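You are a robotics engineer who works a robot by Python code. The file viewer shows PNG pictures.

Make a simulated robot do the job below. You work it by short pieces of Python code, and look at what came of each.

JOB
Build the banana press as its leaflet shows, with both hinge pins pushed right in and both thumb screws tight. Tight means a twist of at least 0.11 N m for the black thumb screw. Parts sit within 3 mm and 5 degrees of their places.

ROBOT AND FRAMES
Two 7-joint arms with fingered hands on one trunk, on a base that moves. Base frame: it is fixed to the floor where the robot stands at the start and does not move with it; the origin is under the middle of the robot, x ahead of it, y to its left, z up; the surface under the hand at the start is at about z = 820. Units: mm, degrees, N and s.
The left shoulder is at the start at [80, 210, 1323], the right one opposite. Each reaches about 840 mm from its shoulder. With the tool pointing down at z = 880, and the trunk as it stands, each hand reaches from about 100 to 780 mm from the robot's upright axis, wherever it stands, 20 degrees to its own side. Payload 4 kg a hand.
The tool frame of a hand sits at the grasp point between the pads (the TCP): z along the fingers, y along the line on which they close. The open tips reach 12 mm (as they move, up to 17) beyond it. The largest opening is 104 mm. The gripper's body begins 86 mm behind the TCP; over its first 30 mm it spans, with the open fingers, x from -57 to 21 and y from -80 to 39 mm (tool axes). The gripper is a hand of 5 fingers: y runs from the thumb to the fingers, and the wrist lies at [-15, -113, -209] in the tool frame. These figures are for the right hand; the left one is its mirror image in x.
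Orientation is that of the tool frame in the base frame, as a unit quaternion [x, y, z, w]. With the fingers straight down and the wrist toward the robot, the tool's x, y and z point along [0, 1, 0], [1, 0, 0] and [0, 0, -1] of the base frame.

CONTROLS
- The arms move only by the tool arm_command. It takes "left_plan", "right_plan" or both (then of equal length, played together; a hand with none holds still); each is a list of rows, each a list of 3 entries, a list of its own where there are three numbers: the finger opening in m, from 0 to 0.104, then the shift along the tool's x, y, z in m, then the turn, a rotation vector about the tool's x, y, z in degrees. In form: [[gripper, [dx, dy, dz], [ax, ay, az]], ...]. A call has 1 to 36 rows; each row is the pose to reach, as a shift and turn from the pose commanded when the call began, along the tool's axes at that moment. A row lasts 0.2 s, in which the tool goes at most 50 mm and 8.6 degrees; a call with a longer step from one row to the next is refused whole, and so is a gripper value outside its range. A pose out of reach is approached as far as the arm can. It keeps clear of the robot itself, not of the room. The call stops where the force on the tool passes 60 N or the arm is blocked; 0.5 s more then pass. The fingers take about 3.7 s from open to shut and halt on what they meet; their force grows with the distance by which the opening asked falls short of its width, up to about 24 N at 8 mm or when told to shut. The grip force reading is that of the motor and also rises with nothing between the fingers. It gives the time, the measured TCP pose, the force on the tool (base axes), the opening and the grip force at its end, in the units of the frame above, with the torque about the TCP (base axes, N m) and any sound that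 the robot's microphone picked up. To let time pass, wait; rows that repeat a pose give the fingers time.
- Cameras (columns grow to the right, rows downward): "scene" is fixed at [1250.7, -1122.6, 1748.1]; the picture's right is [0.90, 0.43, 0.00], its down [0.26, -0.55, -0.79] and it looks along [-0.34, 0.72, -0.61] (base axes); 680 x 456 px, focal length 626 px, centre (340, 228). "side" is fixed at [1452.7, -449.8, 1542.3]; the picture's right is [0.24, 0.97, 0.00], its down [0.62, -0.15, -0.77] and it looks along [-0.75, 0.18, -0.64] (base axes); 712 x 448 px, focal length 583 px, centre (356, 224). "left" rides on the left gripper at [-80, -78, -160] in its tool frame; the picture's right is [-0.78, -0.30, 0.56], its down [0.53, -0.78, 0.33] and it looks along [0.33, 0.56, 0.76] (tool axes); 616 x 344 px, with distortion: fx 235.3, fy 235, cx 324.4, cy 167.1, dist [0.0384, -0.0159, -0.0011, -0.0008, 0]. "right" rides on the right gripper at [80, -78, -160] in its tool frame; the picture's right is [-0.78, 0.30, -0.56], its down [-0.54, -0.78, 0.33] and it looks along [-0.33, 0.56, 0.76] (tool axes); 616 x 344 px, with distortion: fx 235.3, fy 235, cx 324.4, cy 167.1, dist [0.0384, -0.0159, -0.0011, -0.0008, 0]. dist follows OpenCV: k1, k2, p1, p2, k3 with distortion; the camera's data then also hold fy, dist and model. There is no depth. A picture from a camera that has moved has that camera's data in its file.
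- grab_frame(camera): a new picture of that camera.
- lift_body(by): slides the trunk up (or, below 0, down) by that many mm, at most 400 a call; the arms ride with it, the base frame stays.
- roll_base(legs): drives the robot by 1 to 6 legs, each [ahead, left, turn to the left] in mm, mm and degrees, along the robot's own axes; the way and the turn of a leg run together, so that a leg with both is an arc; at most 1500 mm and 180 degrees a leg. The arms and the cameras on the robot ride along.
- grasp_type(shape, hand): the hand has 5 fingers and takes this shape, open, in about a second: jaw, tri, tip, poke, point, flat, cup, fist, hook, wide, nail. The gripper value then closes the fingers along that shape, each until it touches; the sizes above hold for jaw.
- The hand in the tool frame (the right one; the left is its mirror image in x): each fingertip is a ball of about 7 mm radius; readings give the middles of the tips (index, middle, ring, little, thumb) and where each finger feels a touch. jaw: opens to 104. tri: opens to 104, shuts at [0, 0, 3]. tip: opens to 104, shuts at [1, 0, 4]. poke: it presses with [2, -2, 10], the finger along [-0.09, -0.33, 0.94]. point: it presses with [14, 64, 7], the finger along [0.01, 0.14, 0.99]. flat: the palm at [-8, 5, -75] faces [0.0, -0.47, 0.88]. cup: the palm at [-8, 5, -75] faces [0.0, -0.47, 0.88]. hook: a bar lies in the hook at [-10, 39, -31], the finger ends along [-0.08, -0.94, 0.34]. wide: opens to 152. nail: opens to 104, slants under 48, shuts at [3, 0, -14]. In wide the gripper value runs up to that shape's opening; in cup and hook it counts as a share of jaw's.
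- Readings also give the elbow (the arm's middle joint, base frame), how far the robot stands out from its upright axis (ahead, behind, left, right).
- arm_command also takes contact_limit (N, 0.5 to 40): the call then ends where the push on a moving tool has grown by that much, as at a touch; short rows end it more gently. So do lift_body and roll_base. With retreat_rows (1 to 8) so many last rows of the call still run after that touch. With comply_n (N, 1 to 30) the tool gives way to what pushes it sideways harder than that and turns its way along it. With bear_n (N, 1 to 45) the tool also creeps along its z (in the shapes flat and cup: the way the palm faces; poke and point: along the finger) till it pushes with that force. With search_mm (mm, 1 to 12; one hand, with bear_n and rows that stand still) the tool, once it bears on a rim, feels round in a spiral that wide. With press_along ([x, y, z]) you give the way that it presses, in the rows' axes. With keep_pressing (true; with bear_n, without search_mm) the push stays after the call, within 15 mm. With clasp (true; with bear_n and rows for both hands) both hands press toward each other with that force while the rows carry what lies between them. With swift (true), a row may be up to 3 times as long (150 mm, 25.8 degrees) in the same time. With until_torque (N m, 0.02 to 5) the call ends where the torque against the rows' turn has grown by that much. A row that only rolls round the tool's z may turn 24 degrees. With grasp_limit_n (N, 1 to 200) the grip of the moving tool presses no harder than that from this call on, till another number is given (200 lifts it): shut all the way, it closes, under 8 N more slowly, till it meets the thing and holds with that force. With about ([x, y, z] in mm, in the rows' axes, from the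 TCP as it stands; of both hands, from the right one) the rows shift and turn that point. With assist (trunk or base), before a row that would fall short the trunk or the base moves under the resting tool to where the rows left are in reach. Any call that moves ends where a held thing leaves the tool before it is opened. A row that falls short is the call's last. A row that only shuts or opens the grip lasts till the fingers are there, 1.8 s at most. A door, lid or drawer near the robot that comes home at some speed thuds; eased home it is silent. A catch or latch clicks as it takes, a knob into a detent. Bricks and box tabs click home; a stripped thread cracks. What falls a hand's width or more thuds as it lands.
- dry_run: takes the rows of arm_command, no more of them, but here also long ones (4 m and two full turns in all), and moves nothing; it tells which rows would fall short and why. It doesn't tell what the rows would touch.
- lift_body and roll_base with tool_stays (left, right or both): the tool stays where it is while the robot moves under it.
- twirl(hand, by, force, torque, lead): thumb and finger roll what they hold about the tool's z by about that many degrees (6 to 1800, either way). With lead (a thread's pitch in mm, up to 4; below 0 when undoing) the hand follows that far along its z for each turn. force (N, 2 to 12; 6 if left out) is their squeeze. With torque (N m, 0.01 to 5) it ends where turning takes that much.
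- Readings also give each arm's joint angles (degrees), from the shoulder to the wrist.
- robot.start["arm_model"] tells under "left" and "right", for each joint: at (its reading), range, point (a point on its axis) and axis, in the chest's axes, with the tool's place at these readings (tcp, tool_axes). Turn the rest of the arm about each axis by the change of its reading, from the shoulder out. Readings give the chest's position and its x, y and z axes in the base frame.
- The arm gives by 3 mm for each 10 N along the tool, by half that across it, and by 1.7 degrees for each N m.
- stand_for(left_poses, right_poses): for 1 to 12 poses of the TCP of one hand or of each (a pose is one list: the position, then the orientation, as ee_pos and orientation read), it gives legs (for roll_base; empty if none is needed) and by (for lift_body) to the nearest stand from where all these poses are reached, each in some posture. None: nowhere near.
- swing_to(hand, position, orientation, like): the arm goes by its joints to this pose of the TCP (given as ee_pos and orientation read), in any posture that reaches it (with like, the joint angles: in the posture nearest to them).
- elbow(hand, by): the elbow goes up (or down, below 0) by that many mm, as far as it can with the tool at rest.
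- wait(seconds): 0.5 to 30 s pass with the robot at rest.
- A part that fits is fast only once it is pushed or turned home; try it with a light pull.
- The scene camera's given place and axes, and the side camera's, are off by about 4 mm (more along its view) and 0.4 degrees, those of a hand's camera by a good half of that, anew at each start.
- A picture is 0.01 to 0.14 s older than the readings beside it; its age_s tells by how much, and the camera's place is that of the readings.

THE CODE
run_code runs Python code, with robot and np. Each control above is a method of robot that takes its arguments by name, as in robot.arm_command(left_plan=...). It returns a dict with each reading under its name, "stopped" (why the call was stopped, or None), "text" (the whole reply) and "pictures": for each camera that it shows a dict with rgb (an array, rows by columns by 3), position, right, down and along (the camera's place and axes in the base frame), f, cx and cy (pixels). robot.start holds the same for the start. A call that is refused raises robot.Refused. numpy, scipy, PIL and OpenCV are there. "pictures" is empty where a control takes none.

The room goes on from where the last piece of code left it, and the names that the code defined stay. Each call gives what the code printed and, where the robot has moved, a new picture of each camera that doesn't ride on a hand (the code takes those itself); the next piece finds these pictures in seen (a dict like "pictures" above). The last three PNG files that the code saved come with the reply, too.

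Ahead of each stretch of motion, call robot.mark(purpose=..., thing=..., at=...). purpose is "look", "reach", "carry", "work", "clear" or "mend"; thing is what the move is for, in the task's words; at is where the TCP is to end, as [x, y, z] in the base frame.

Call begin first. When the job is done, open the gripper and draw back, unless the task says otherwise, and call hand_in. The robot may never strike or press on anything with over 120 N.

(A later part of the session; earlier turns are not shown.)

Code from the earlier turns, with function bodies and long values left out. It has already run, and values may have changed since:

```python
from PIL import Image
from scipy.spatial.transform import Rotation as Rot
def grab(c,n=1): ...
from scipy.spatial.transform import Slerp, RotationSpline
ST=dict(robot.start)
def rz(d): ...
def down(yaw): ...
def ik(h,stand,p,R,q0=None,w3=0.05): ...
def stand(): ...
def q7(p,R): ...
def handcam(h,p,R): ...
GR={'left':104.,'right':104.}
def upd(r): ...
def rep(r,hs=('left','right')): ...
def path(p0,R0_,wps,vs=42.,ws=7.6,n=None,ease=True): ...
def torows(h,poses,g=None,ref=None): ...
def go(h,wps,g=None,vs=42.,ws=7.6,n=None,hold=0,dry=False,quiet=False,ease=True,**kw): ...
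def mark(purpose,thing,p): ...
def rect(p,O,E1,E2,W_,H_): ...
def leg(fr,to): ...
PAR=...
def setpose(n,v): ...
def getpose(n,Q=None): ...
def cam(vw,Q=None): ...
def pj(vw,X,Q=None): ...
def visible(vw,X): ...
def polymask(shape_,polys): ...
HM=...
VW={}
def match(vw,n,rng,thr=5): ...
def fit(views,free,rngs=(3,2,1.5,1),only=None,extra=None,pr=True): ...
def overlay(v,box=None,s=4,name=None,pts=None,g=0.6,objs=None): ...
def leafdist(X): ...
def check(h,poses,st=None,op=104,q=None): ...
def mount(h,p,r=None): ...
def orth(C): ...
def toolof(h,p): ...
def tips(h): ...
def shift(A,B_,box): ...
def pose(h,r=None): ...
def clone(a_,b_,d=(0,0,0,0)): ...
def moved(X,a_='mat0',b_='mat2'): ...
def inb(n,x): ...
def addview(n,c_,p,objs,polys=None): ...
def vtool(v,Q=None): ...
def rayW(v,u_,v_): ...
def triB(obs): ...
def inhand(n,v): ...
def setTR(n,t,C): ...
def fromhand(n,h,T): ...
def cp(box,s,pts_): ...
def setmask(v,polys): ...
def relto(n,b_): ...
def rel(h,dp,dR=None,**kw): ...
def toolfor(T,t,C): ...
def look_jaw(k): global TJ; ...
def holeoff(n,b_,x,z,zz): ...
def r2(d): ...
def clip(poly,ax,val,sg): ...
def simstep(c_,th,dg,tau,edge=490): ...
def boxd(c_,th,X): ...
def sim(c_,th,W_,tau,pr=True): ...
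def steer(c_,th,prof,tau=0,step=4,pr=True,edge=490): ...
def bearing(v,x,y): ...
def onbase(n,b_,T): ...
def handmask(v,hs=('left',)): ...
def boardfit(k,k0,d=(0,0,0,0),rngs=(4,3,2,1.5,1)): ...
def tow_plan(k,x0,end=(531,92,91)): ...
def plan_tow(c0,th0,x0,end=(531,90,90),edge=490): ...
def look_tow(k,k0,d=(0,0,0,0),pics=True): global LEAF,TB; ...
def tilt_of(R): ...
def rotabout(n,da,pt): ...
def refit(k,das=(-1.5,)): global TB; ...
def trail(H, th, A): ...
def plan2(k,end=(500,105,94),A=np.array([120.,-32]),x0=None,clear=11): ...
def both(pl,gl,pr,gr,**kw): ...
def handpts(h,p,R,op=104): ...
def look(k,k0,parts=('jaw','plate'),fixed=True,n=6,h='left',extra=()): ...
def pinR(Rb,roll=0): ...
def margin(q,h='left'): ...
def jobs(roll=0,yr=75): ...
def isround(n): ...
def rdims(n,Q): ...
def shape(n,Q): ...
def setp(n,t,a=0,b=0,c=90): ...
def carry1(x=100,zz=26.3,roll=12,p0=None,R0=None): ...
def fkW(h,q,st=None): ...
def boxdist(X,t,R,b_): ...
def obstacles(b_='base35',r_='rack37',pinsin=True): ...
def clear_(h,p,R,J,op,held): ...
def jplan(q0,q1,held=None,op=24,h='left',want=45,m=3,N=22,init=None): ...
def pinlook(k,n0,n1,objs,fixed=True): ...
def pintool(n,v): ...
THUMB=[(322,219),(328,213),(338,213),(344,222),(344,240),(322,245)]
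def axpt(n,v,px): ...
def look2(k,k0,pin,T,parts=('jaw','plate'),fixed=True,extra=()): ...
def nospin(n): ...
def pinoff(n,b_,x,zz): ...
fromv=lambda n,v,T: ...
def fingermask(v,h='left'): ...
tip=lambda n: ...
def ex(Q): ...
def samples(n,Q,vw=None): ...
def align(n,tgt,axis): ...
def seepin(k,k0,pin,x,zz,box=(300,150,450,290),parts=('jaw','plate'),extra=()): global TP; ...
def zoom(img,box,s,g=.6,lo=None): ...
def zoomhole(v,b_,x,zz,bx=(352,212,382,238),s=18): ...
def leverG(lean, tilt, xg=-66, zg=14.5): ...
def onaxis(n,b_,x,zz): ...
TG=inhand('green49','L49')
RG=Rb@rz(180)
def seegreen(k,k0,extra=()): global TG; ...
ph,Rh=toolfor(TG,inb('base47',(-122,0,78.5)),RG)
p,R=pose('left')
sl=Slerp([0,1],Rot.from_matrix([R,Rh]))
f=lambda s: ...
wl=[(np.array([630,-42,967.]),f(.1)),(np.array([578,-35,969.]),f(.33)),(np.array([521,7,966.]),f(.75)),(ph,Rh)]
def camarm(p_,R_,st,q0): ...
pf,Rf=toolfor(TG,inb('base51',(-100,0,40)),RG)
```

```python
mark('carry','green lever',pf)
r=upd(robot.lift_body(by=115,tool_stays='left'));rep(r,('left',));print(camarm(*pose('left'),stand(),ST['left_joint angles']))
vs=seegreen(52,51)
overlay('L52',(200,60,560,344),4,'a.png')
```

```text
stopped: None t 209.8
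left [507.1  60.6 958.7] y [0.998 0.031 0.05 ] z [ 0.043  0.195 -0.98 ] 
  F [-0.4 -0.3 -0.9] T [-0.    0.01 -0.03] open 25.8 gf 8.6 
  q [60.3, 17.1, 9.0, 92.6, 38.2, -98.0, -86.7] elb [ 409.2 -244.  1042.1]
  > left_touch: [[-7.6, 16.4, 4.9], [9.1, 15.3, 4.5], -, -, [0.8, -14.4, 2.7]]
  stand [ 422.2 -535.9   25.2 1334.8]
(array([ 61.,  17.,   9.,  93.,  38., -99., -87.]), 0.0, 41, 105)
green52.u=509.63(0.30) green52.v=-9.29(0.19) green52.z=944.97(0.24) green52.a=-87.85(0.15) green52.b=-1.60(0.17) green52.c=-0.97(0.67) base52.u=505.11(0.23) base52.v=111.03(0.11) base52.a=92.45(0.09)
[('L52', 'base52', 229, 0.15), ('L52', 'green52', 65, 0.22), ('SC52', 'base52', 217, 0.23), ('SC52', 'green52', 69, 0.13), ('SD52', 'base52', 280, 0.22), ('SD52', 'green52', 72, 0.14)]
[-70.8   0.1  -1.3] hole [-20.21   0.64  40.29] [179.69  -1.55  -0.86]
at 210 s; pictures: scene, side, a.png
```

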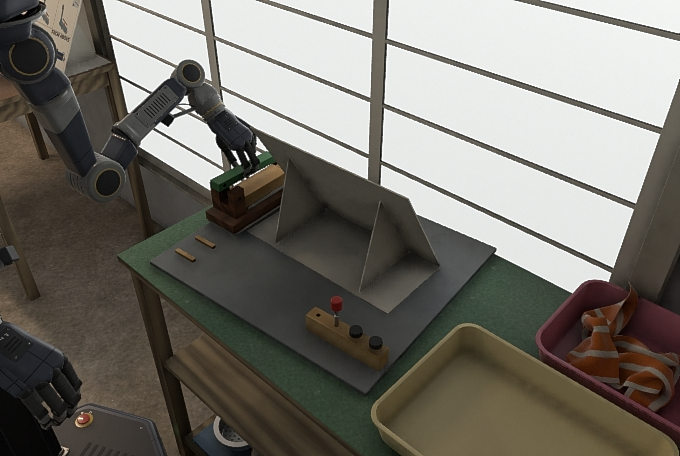

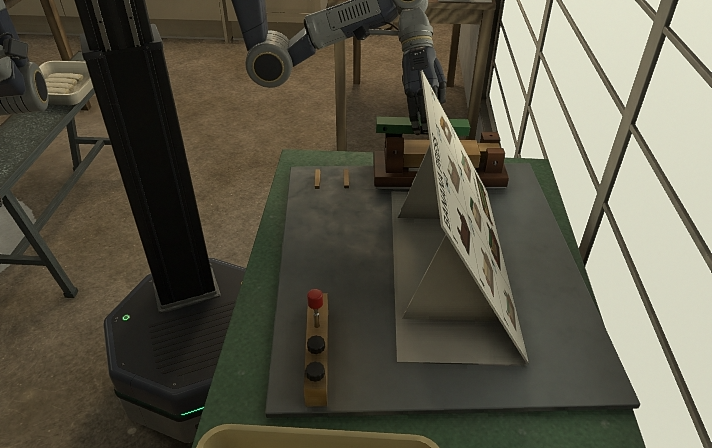

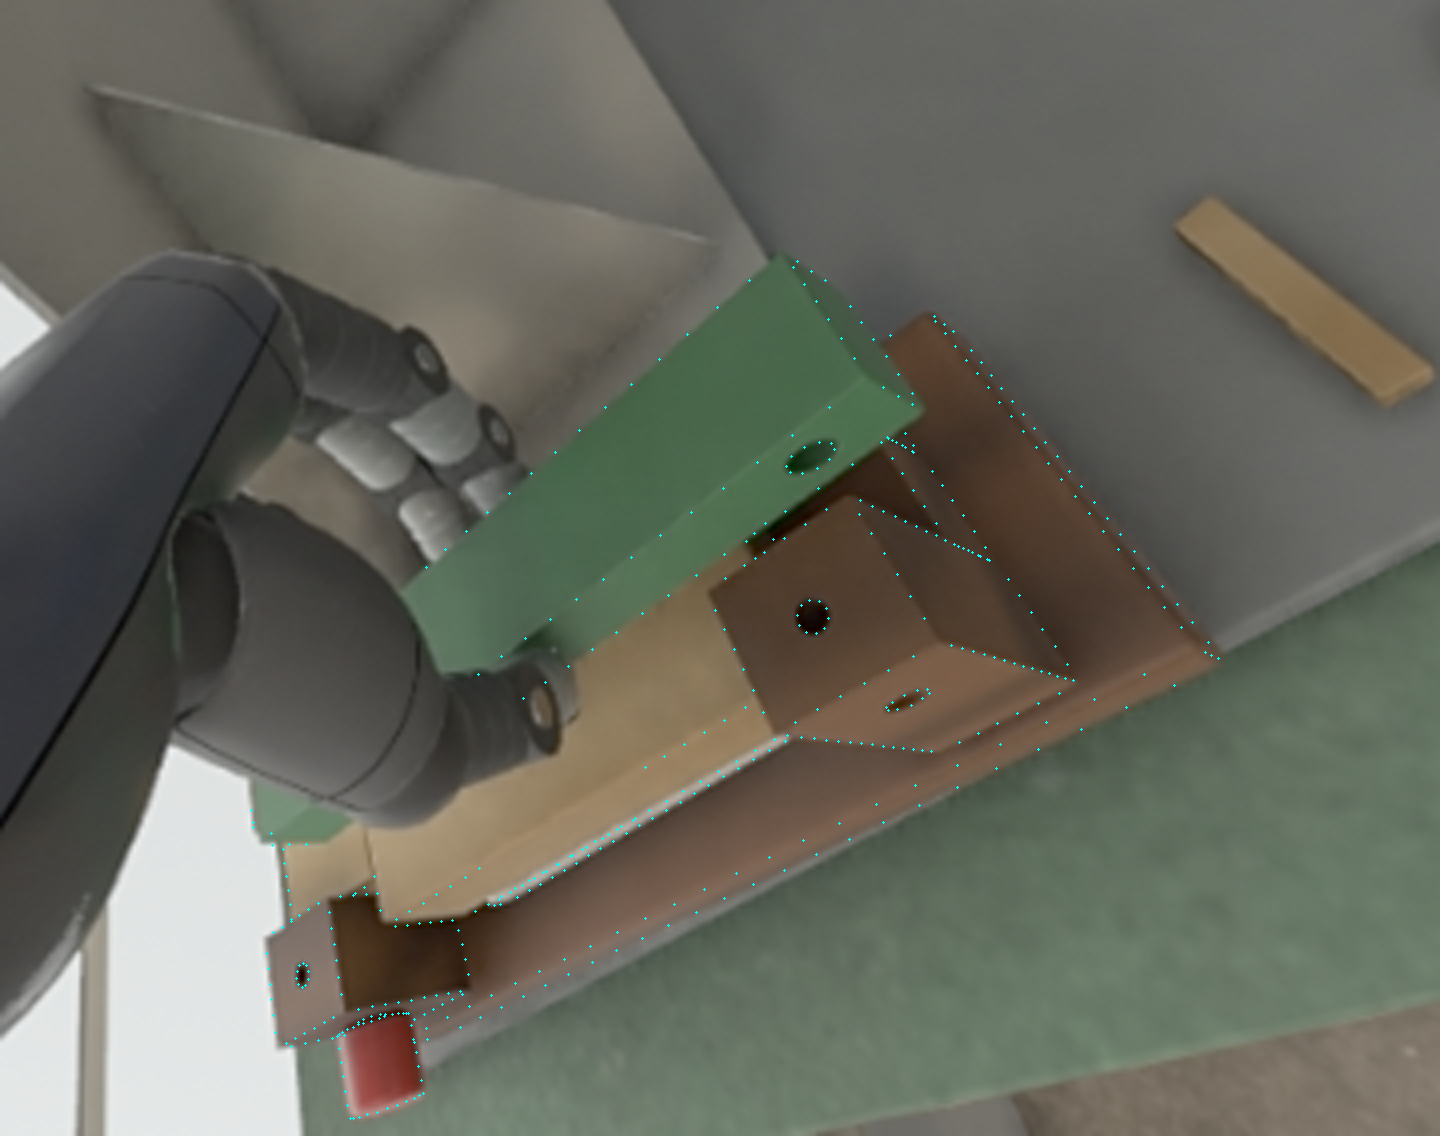

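```python
dv=vtool('L52')[0]-pose('left')[0];tb,Rb=getpose('base52');RG=Rb@rz(180)
def lv(x,z,y=0):
    p_,R_=toolfor(TG,inb('base52',(x,y,z)),RG);return p_-dv,R_
r=go('left',[lv(-119,76),lv(-117,68),lv(-108,54),lv(-102,43)],vs=4.5,contact_limit=4)
vs=seegreen(53,52)
overlay('L53',(200,60,560,344),4,'a.png');overlay('SD53',(350,100,520,200),7,'c.png')
Image.fromarray(np.hstack([zoom(VW['L52']['p']['rgb'],(262,285,322,344),12),zoom(VW['L53']['p']['rgb'],(240,285,300,344),12)])).save('b.png')
```

```text
stopped: None t 212.5
left [505.5  79.6 923.8] y [0.997 0.038 0.062] z [ 0.052  0.225 -0.973] 
  F [-0.4 -0.6 -0.7] T [-0.04 -0.01  0.01] open 25.6 gf 8.5 
  q [60.5, 16.9, 9.5, 85.4, 38.4, -91.0, -92.4] elb [ 409.8 -247.  1043.5]
  > left_touch: [[-8.6, 14.6, 4.1], [9.7, 16.4, 4.3], -, -, [-0.2, -14.1, 3.1]]
  > left joints allow a turn about the tool's z of: [150.0, -280.0]
  stand [ 422.2 -535.9   25.2 1334.8]
green53.u=509.03(0.33) green53.v=9.42(0.20) green53.z=908.69(0.31) green53.a=-87.78(0.20) green53.b=-0.48(0.19) green53.c=-0.07(0.87) base53.u=505.30(0.21) base53.v=111.08(0.10) base53.a=92.52(0.09)
[('L53', 'base53', 279, 0.18), ('L53', 'green53', 46, 0.15), ('SC53', 'base53', 233, 0.15), ('SC53', 'green53', 47, 0.13), ('SD53', 'base53', 317, 0.22), ('SD53', 'green53', 50, 0.21)]
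[-70.9  -0.4  -1.7] hole [-1.69  0.84  4.03] [179.69  -0.42   0.04]
at 212 s; pictures: scene, side, a.png, c.png, b.png
```

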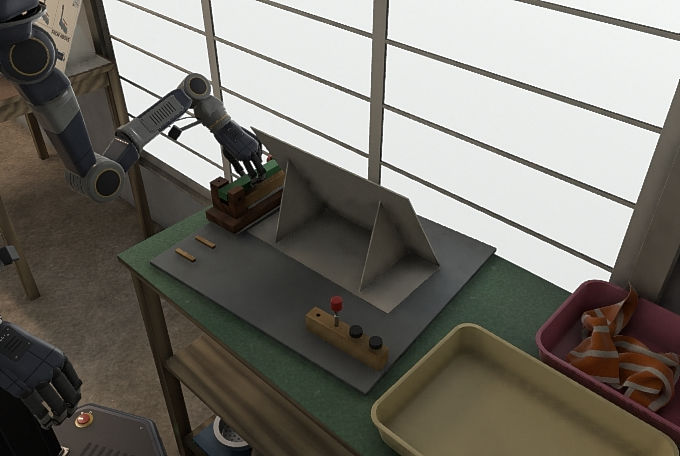

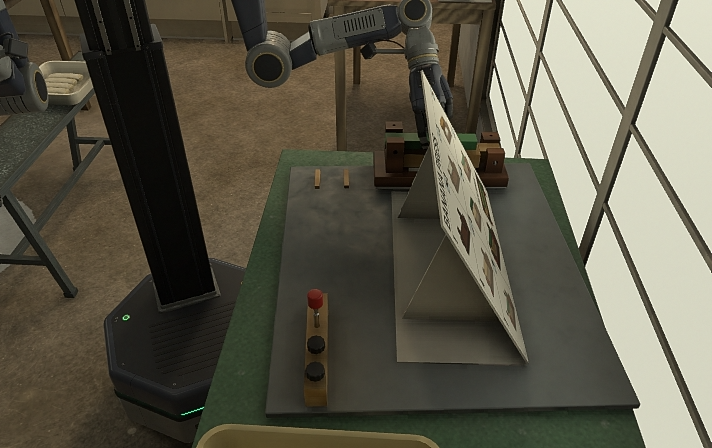

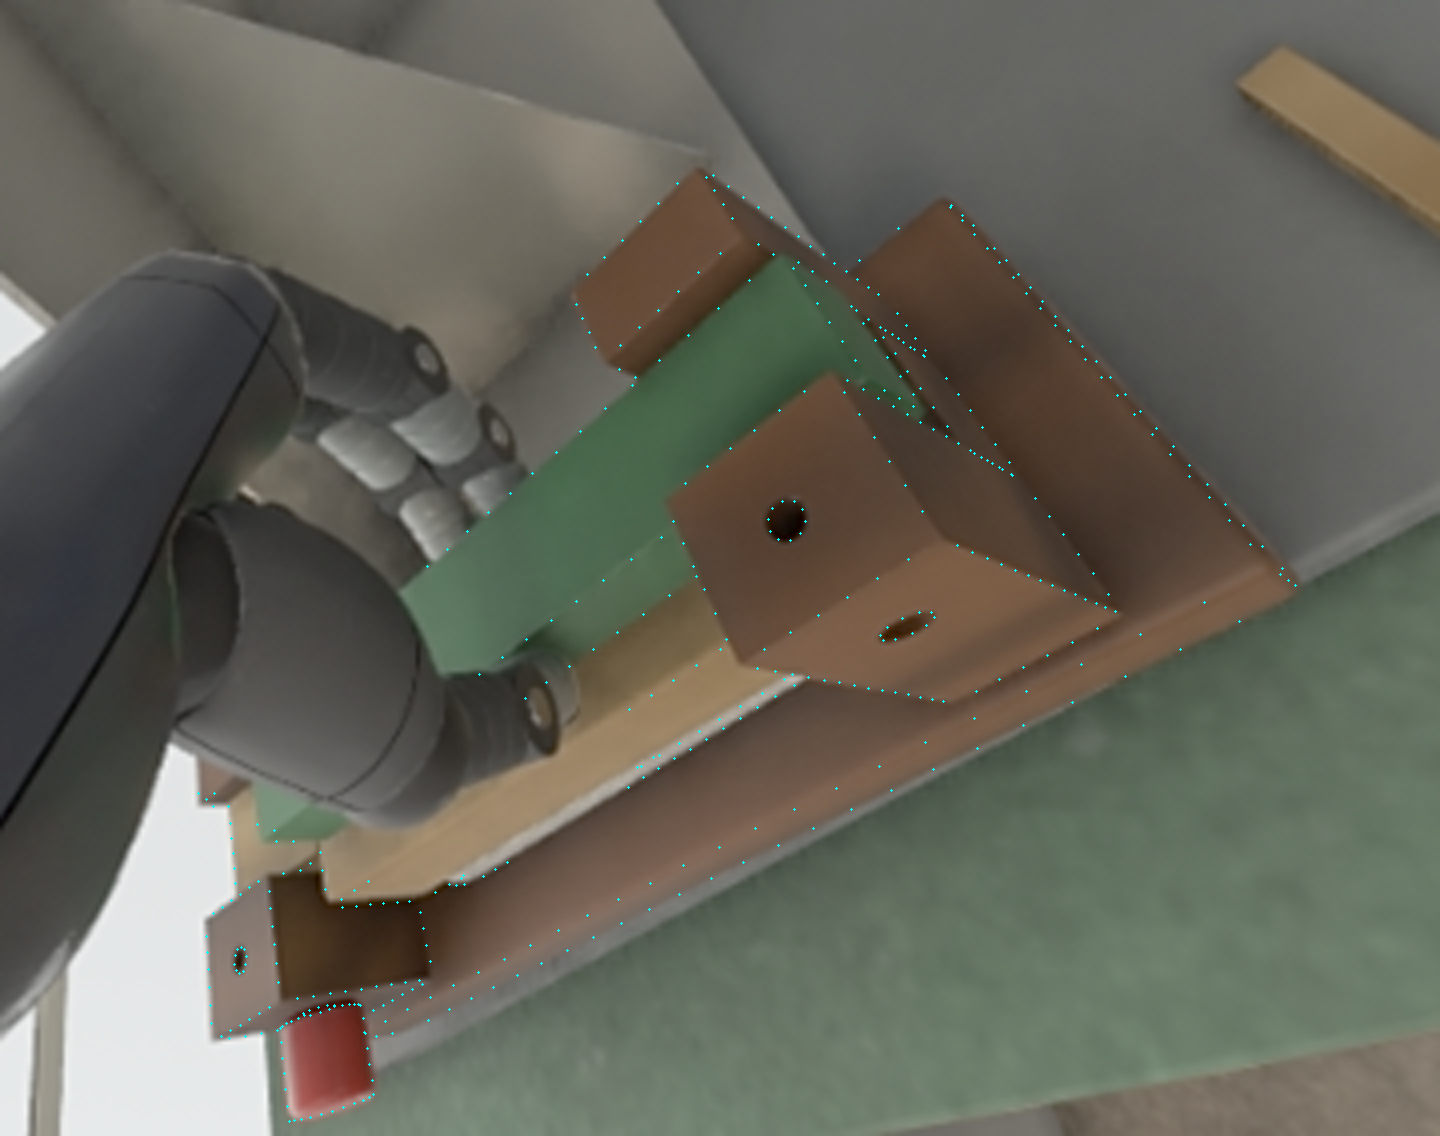

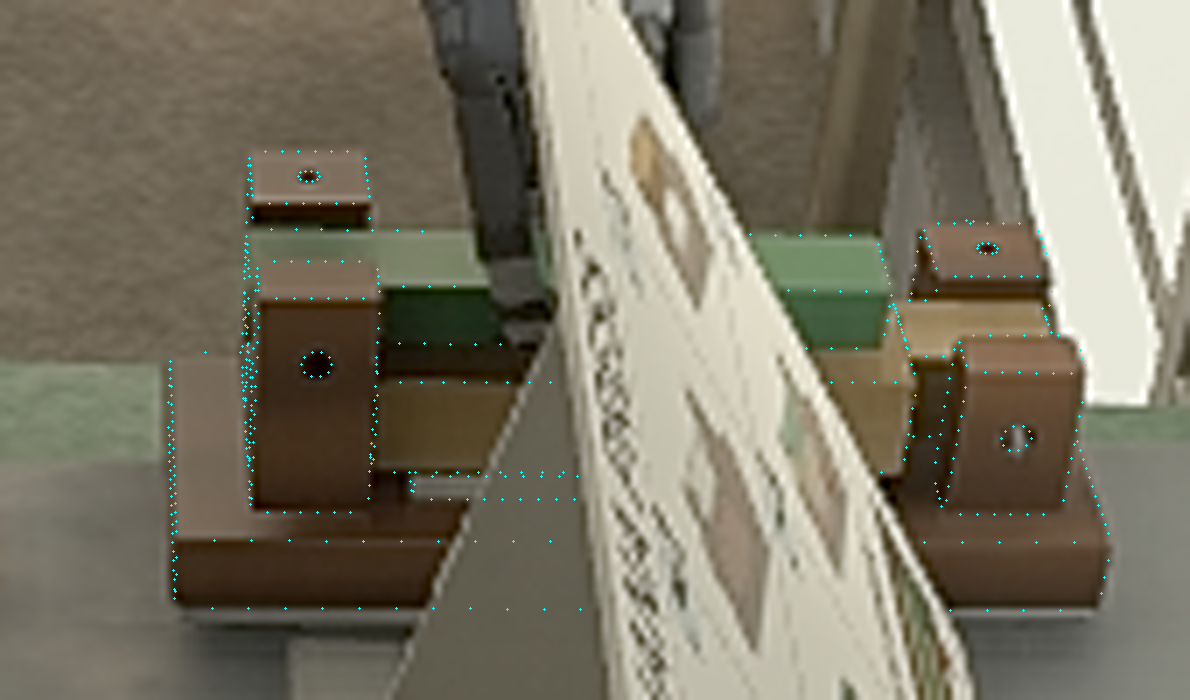

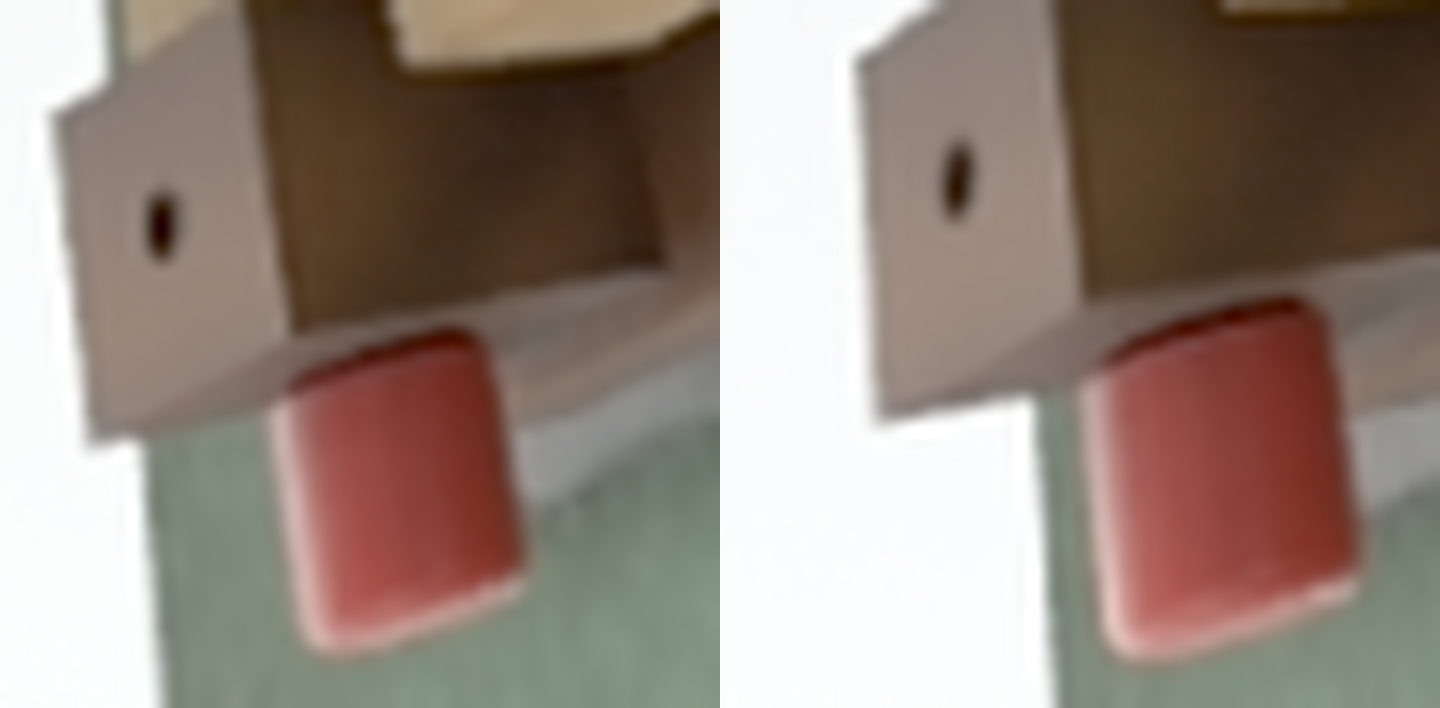

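```python
p,R=pose('left')
r=go('left',[(p+Rb@[1.4,-.6,-2],R),(p+Rb@[1.7,-.8,-4.8],R)],vs=1.8,hold=1)
vs=seegreen(54,53)
overlay('L54',(300,80,500,250),7,'a.png');overlay('SD54',(350,100,520,200),7,'c.png');overlay('SC54',(195,150,295,240),10,'b.png')
```

```text
stopped: None t 213.8
left [507.8  81.7 919.9] y [0.997 0.038 0.062] z [ 0.052  0.227 -0.973] 
  F [ 0.  -0.4  1.7] T [0.03 0.01 0.01] open 25.6 gf 9.3 
  q [60.3, 17.0, 9.5, 84.5, 38.4, -90.3, -92.7] elb [ 408.3 -246.3 1044.9]
  > left_touch: [[-8.3, 15.1, 4.2], [9.5, 15.9, 4.7], -, -, [0.9, -15.1, 3.1]]
  > left joints allow a turn about the tool's z of: [150.0, -280.0]
  stand [ 422.2 -535.9   25.2 1334.8]
green54.u=510.10(0.35) green54.v=11.26(0.21) green54.z=904.72(0.32) green54.a=-88.03(0.20) green54.b=0.21(0.19) green54.c=-0.30(0.84) base54.u=505.25(0.21) base54.v=111.07(0.10) base54.a=92.54(0.09)
[('L54', 'base54', 279, 0.24), ('L54', 'green54', 46, 0.14), ('SC54', 'base54', 239, 0.23), ('SC54', 'green54', 42, 0.14), ('SD54', 'base54', 319, 0.22), ('SD54', 'green54', 48, 0.12)]
[-70.8  -0.8  -1.1] hole [-0.01 -0.38  0.06] [179.43   0.26  -0.2 ]
at 214 s; pictures: scene, side, a.png, c.png, b.png
```

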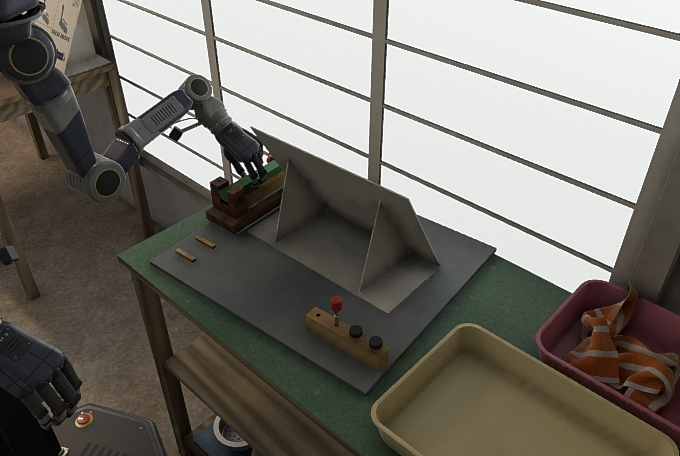

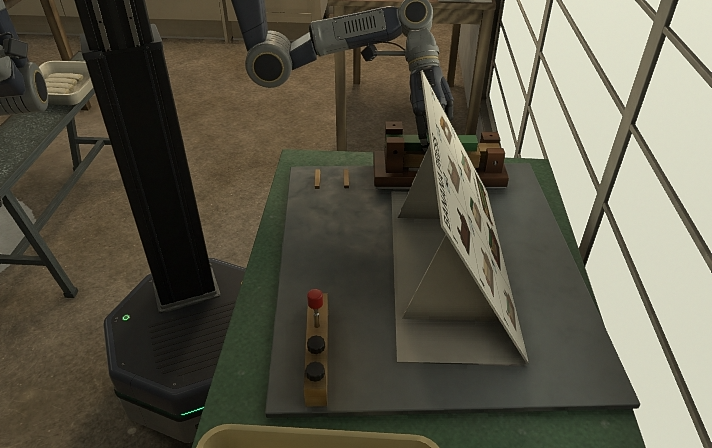

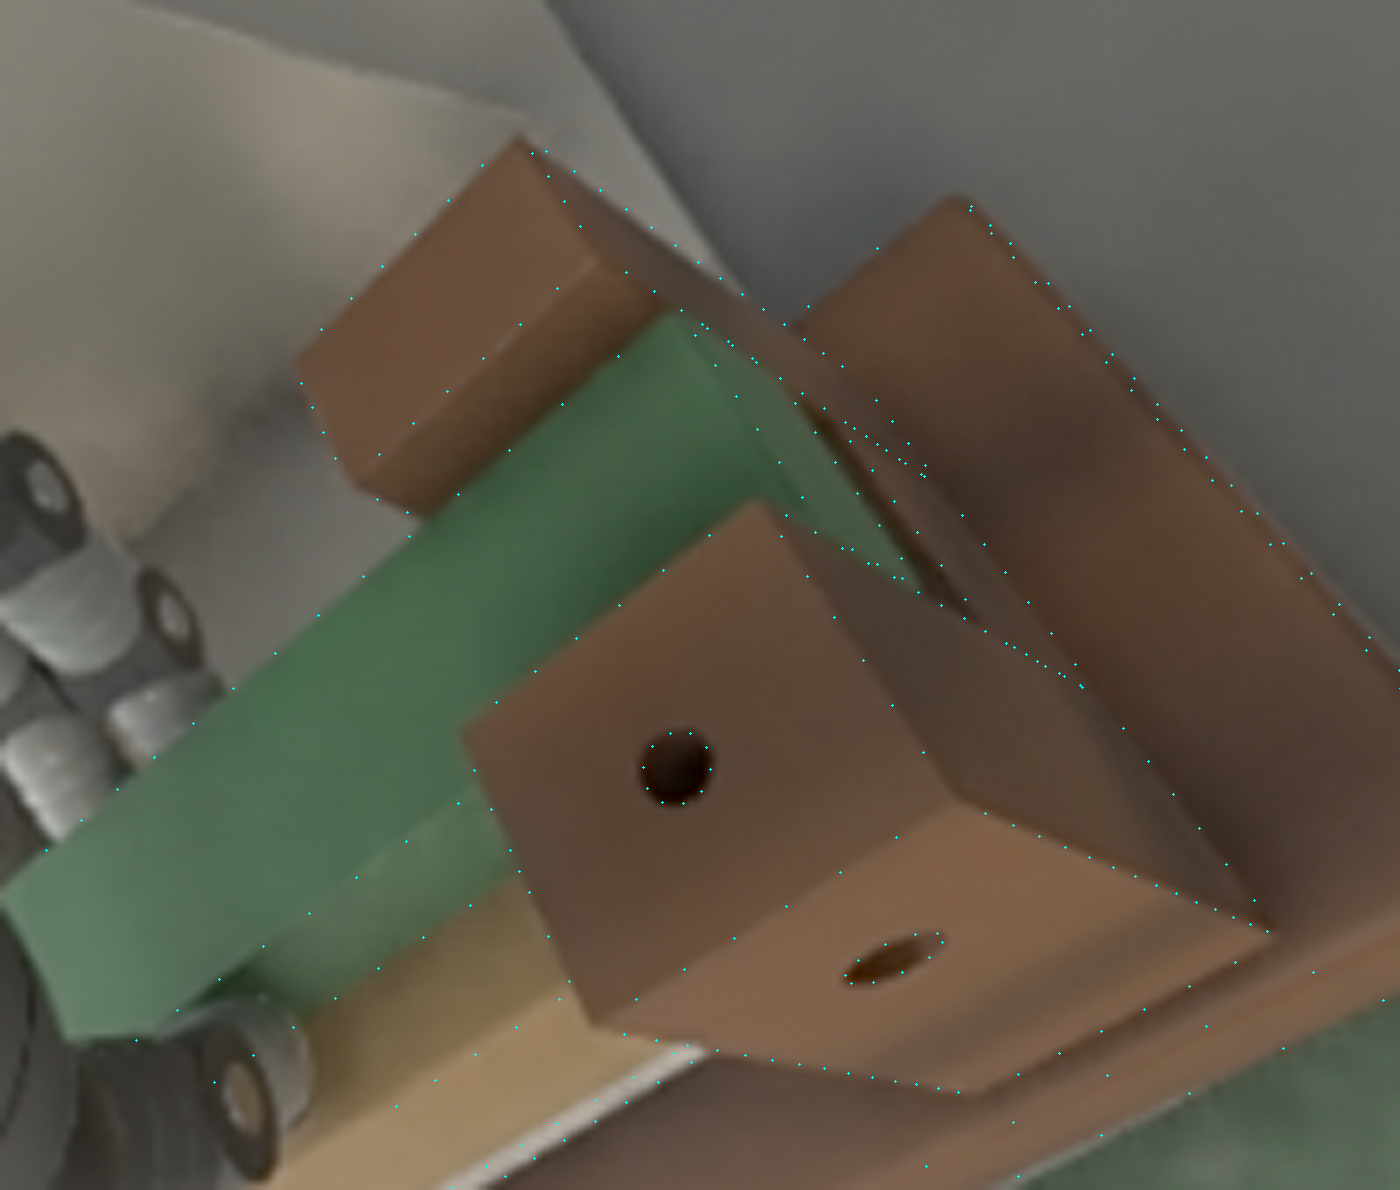

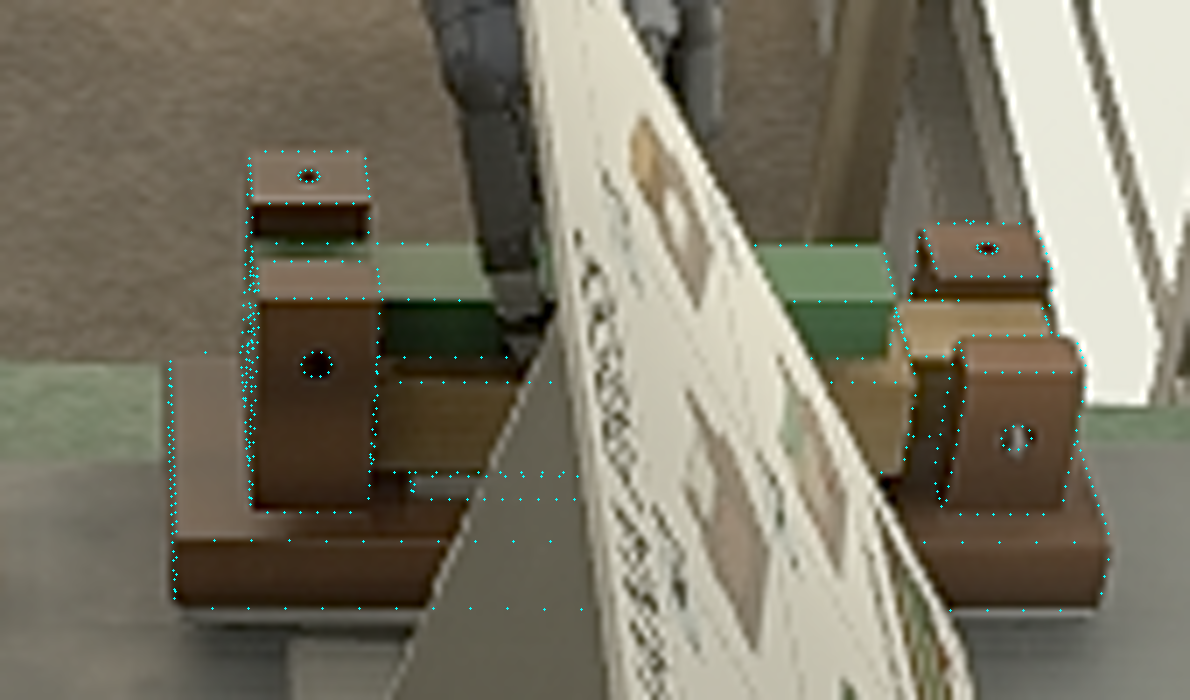

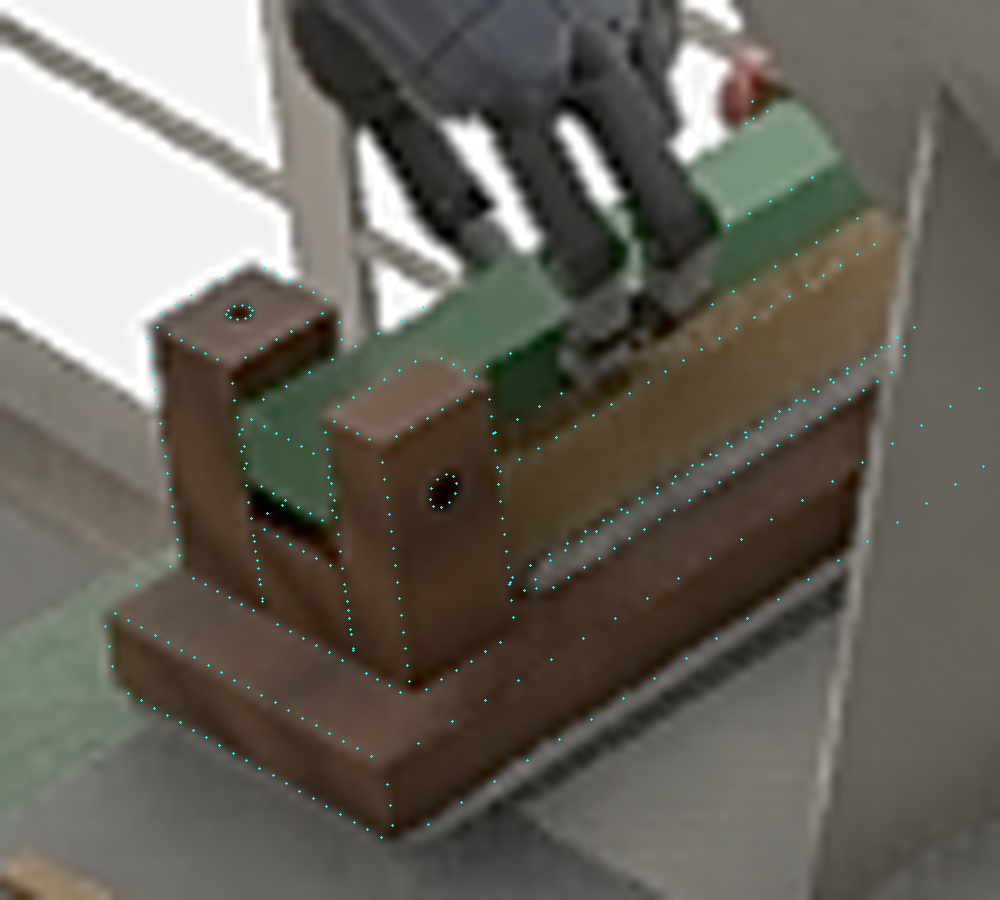

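```python
p,R=pose('left');mark('clear','green lever',p+[-6,-22,45])
go('left',[(p,R)],g=39,quiet=True,grasp_limit_n=200);print(ST['left_opening'],ST['left_touch'] if 'left_touch' in ST else None)
vs=look(55,54,('jaw','plate','pinA','green'),n=8)
fit(vs,['L55:uvzabc','green55:uvza','base55:uva'],rngs=(2,1.5,1),only=['green55','base55'],pr=False);print('hole',holeoff('green55','base55',-100,'zt','gz'),relto('green55','base55')[1])
pB=getpose('pinB37')[0]+[0,0,15.3];RgB=down(66)
wl=[(p+[-2,-6,20],R),(p+[-8,-26,48],rz(8)@R),(np.array([520,-10,985.]),rz(28)@R),(np.array([620,-85,1000.]),down(52)),(np.array([800,-112,1003.]),down(62)),(pB+[-22,-4,52],RgB),(pB+[0,0,27],RgB)]
pl=path(p,R,wl);q=ST['left_joint angles'];OBS=obstacles('base55')
for p_,R_ in pl:
    q,e,J=ik('left',stand(),p_,R_,q);print(p_.round(),q,e,clear_('left',p_,R_,J,39,None).round(),camarm(p_,R_,stand(),q)[2])
go('left',wl,dry=True)
```

```text
39.3 [[-8.3, 15.1, 4.2], [9.5, 15.9, 4.7], None, None, [0.9, -15.1, 3.1]]
hole [-0.12 -0.26  0.13] [179.35   0.27  -0.2 ]
[506.  77. 937.] [ 62.  17.   9.  88.  39. -93. -91.] 0.0 [ 19. 105.  86.  61. -11. 374.  83. 415.] 50
[501.  63. 961.] [ 62.  14.   8.  96.  38. -94. -84.] 0.0 [ 21. 129. 110.  85.  13. 380.  86. 418.] 50
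[501.  42. 974.] [ 62.   8.   7. 105.  36. -92. -75.] 0.0 [ 29. 141. 122.  98.  26. 377.  85. 414.] 59
[508.  17. 980.] [ 61.   1.   5. 114.  32. -87. -66.] 0.0 [ 29. 147. 128. 104.  32. 366.  77. 402.] 73
[519.  -8. 984.] [ 59.  -5.   1. 121.  26. -81. -55.] 0.0 [ 33. 152. 133. 109.  38. 354.  69. 389.] 87
[537. -32. 990.] [ 56.  -9.  -3. 125.  19. -80. -42.] 0.0 [ 39. 157. 138. 115.  46. 338.  60. 371.] 98
[566. -57. 995.] [ 51. -10.  -9. 128.  10. -80. -26.] 0.0 [ 51. 163. 144. 123.  64. 311.  53. 344.] 108
[601. -78. 999.] [ 45.  -9. -15. 128.   1. -82.  -8.] 0.0 [ 68. 167. 148. 136.  92. 280.  48. 314.] 113
[ 637.  -90. 1001.] [ 38.  -4. -19. 125.  -7. -85.   7.] 0.0 [ 79. 169. 150. 154. 122. 248.  53. 282.] 113
[ 676.  -99. 1002.] [ 30.   2. -22. 120. -13. -87.  19.] 0.0 [ 89. 165. 151. 179. 151. 213.  62. 245.] 113
[ 716. -105. 1002.] [ 22.   8. -22. 114. -16. -90.  29.] 0.0 [ 98. 158. 151. 208. 180. 181.  68. 207.] 112
[ 756. -110. 1003.] [ 15.  15. -21. 107. -18. -92.  36.] 0.0 [104. 160. 150. 234. 212. 151.  72. 170.] 113
[ 797. -112. 1003.] [  8.  22. -19.  98. -19. -93.  42.] 0.0 [108. 167. 152. 229. 210. 126.  74. 133.] 112
[ 837. -112. 1002.] [  3.  28. -17.  89. -20. -91.  46.] 0.0 [109. 170. 151. 233. 210. 108.  73.  98.] 113
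[ 877. -110.  998.] [ -1.  35. -15.  78. -21. -89.  50.] 0.0 [110. 166. 147. 243. 216.  99.  70.  66.] 113
[ 917. -108.  991.] [ -5.  41. -13.  66. -22. -85.  54.] 0.0 [110. 159. 140. 257. 227.  92.  70.  42.] 113
[ 944. -105.  976.] [ -7.  46. -11.  55. -23. -80.  57.] 0.0 [112. 144. 125. 271. 240.  77.  69.  27.] 113
[ 955. -103.  961.] [ -8.  47. -10.  50. -24. -76.  58.] 0.0 [116. 129. 110. 277. 247.  62.  64.  14.] 112
18 rows every row is in reach
left fingertips at the last pose, as now bent (base frame): [[909.0, -356.0, 959.0], [896.0, -344.0, 959.0], [862.0, -358.0, 1019.0], [852.0, -353.0, 1025.0], [867.0, -391.0, 960.0]]
at 215 s; pictures: scene, side
```

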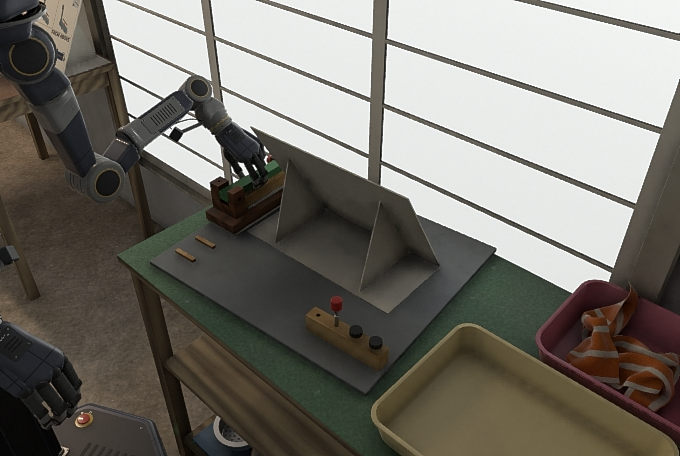

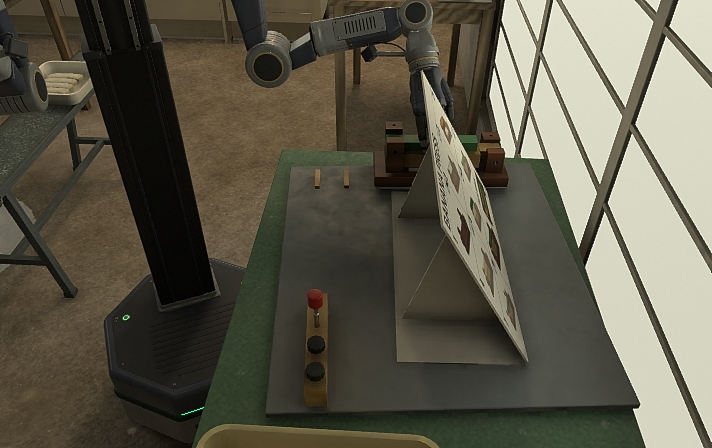

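```python
wl[0]=(p+[0,-5,22],R)
mark('reach','second hinge pin',pB)
pl=[(p+[0,-1,6],R)]+path(p,R,wl)
r=upd(robot.arm_command(left_plan=torows('left',pl,[39]*6+[34]*(len(pl)-6))));GR['left']=34;rep(r,('left',))
oo=['rack37','mat37','scrA37','scrB37']
addview('L56','left',grab('left',8),oo+['pinB37']);fit(['L56'],['L56:uvzabc'],rngs=(3,2,1.5,1));dv=vtool('L56')[0]-pose('left')[0];print(dv.round(2))
for n in('base','jaw','plate','pinA','green'): clone(n+'55',n+'56')
o=[n+'56' for n in('base','jaw','plate','pinA','green')];addview('SC56','scene',grab('scene',10),o);addview('SD56','side',grab('side',10),o);handmask('SC56');handmask('SD56')
fit(['SC56','SD56'],['green56:uva','base56:uva'],rngs=(2,1.5,1),only=['green56','base56'],pr=False);print('hole',holeoff('green56','base56',-100,'zt','gz'),relto('green56','base56')[1])
overlay('L56',(260,110,460,300),5,'a.png');overlay('SD56',(350,100,520,200),7,'c.png')
```

```text
stopped: None t 220.1
left [ 954.2 -103.   962. ] y [ 0.411  0.911 -0.   ] z [ 0.003 -0.002 -1.   ] 
  F [0.1 1.  0.3] T [-0.01  0.03 -0.02] open 35.1 gf 0.0 
  q [-0.9, 49.3, -26.6, 49.7, -12.8, -77.6, 63.5] elb [ 594.9 -216.2 1126. ]
  > left joints allow a turn about the tool's z of: [110.0, -40.0]
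  stand [ 422.2 -535.9   25.2 1334.6]

[('L56', 'rack37', 79, 0.12), ('L56', 'mat37', 52, 0.13), ('L56', 'scrA37', 31, 0.13), ('L56', 'scrB37', 31, 0.15), ('L56', 'pinB37', 42, 0.28)]
[ 0.59 -1.03  0.38]
hole [ 0.63 -0.66  0.13] [179.52   0.26  -0.2 ]
at 220 s; pictures: scene, side, a.png, c.png
```

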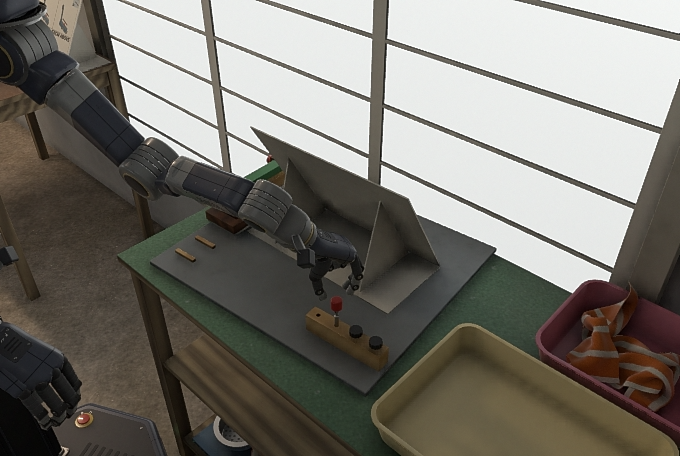

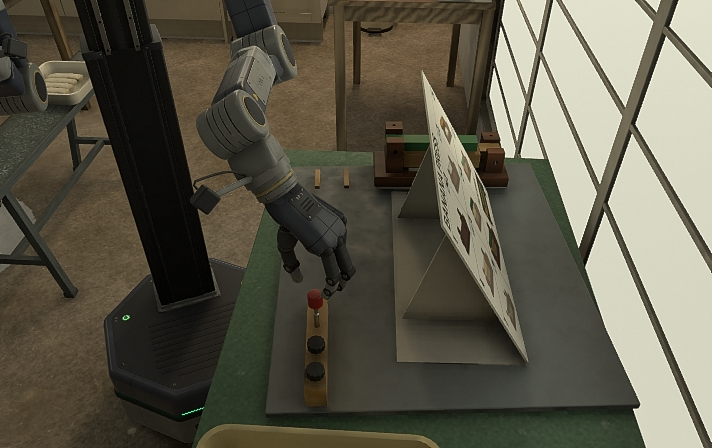

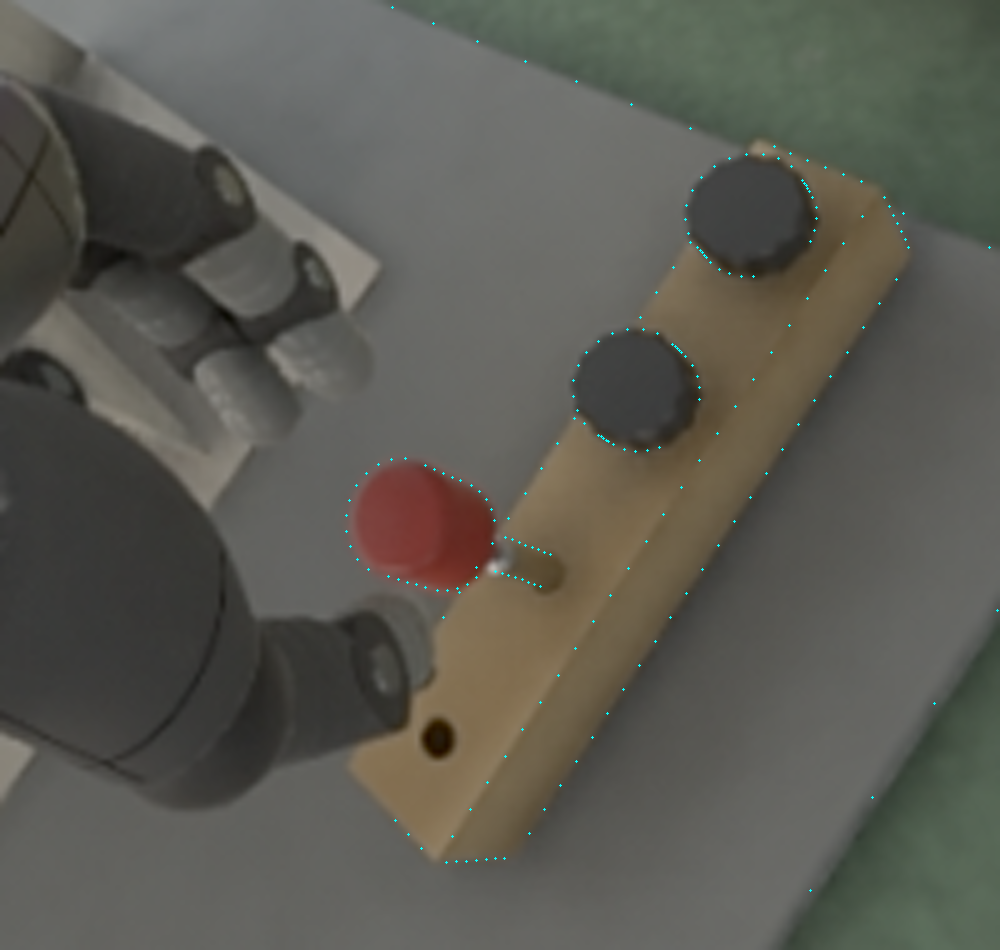

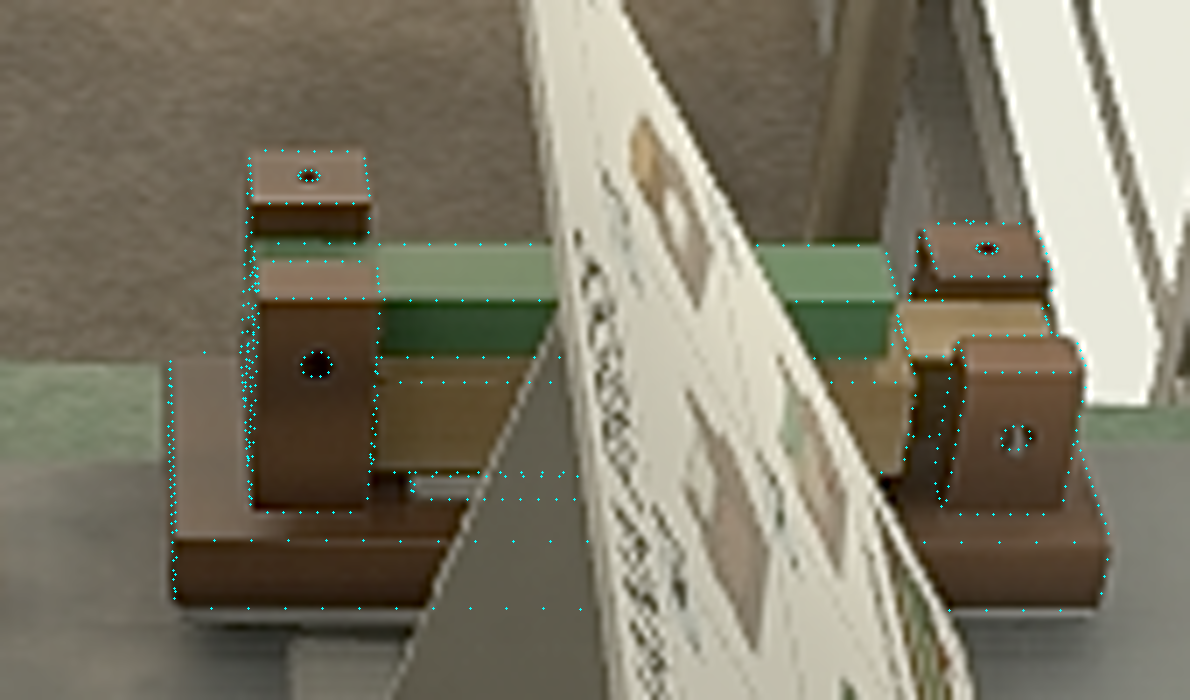

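```python
pg=pB-dv+RgB@[0,-1.,0]
ps=path(*pose('left'),[(pg,RgB)],vs=11);n=len(ps)
r=upd(robot.arm_command(left_plan=torows('left',ps+ps[-1:]*2,[29]*n+[8,8]),grasp_limit_n=18));GR['left']=8;rep(r,('left',))
tch=ST['left_touch']
if all(tch[i] is not None for i in(0,1,4)) and 13<ST['left_opening']<19:
    mark('carry','second hinge pin',inb('base55',(-100,166,50.4)))
    r=rel('left',[0,0,54],vs=11,hold=1)
    vs=pinlook(57,'pinB37','pinB57',oo);PAR['pinB57.z']+=54
    setmask('L57',HM['left']+[THUMB]);fingermask('SC57');fingermask('SD57')
    fit(vs[:1],['L57:uvzabc'],rngs=(3,2,1),only=oo,pr=False)
    fit(vs,['pinB57:uvzbc'],rngs=(2.5,2,1.5,1,1),only=['pinB57']);pintool('pinB57','L57')
    overlay('L57',(290,150,440,270),7,'a.png');overlay('SC57',(310,255,370,340),10,'b.png');overlay('SD57',(285,250,345,335),10,'c.png')
```

```text
stopped: None t 222.9
left [ 952.2 -102.9  933.6] y [ 0.402  0.916 -0.001] z [ 0.002 -0.001 -1.   ] 
  F [-0.5 -0.1 -0.3] T [0.01 0.   0.01] open 15.1 gf 13.0 
  q [-1.4, 48.1, -26.7, 46.1, -13.7, -73.8, 65.8] elb [ 590.8 -222.  1123.6]
  > left_mean force: [0.1, 0.45, 0.31]
  > left_touch: [[-8.0, 9.9, 4.1], [6.3, 6.7, 3.1], -, -, [-0.8, -9.7, 2.0]]
  > right_mean force: [0.13, -0.13, -0.32]
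  > left joints allow a turn about the tool's z of: [110.0, -30.0]
  stand [ 422.2 -535.9   25.2 1334.6]
stopped: None t 224.6
left [ 954.6 -101.4  987.1] y [ 0.403  0.915 -0.001] z [ 0.001 -0.002 -1.   ] 
  F [ 0.1 -0.2  0.2] T [0.01 0.01 0.01] open 15.3 gf 12.6 
  q [-0.1, 51.0, -27.4, 52.2, -11.3, -81.5, 62.5] elb [ 598.  -209.7 1132.3]
  > left_touch: [[-7.3, 10.6, 4.0], [5.3, 7.7, 5.2], -, -, [-1.5, -9.7, 2.7]]
  > left joints allow a turn about the tool's z of: [110.0, -40.0]
  stand [ 422.2 -535.9   25.2 1334.7]
pinB57.u=956.50(0.19) pinB57.v=-102.47(0.27) pinB57.z=970.15(0.48) pinB57.b=-0.48(0.29) pinB57.c=88.18(0.28)
[('L57', 'pinB57', 48, 0.26), ('SC57', 'pinB57', 49, 0.25), ('SD57', 'pinB57', 47, 0.14)]
pinB57 origin in tool [-1.87  1.12 17.47] axis tilt x,y deg [-1.09 -1.35] tip [ -3.51  -0.9  103.43]
at 225 s; pictures: scene, side, a.png, b.png, c.png
```

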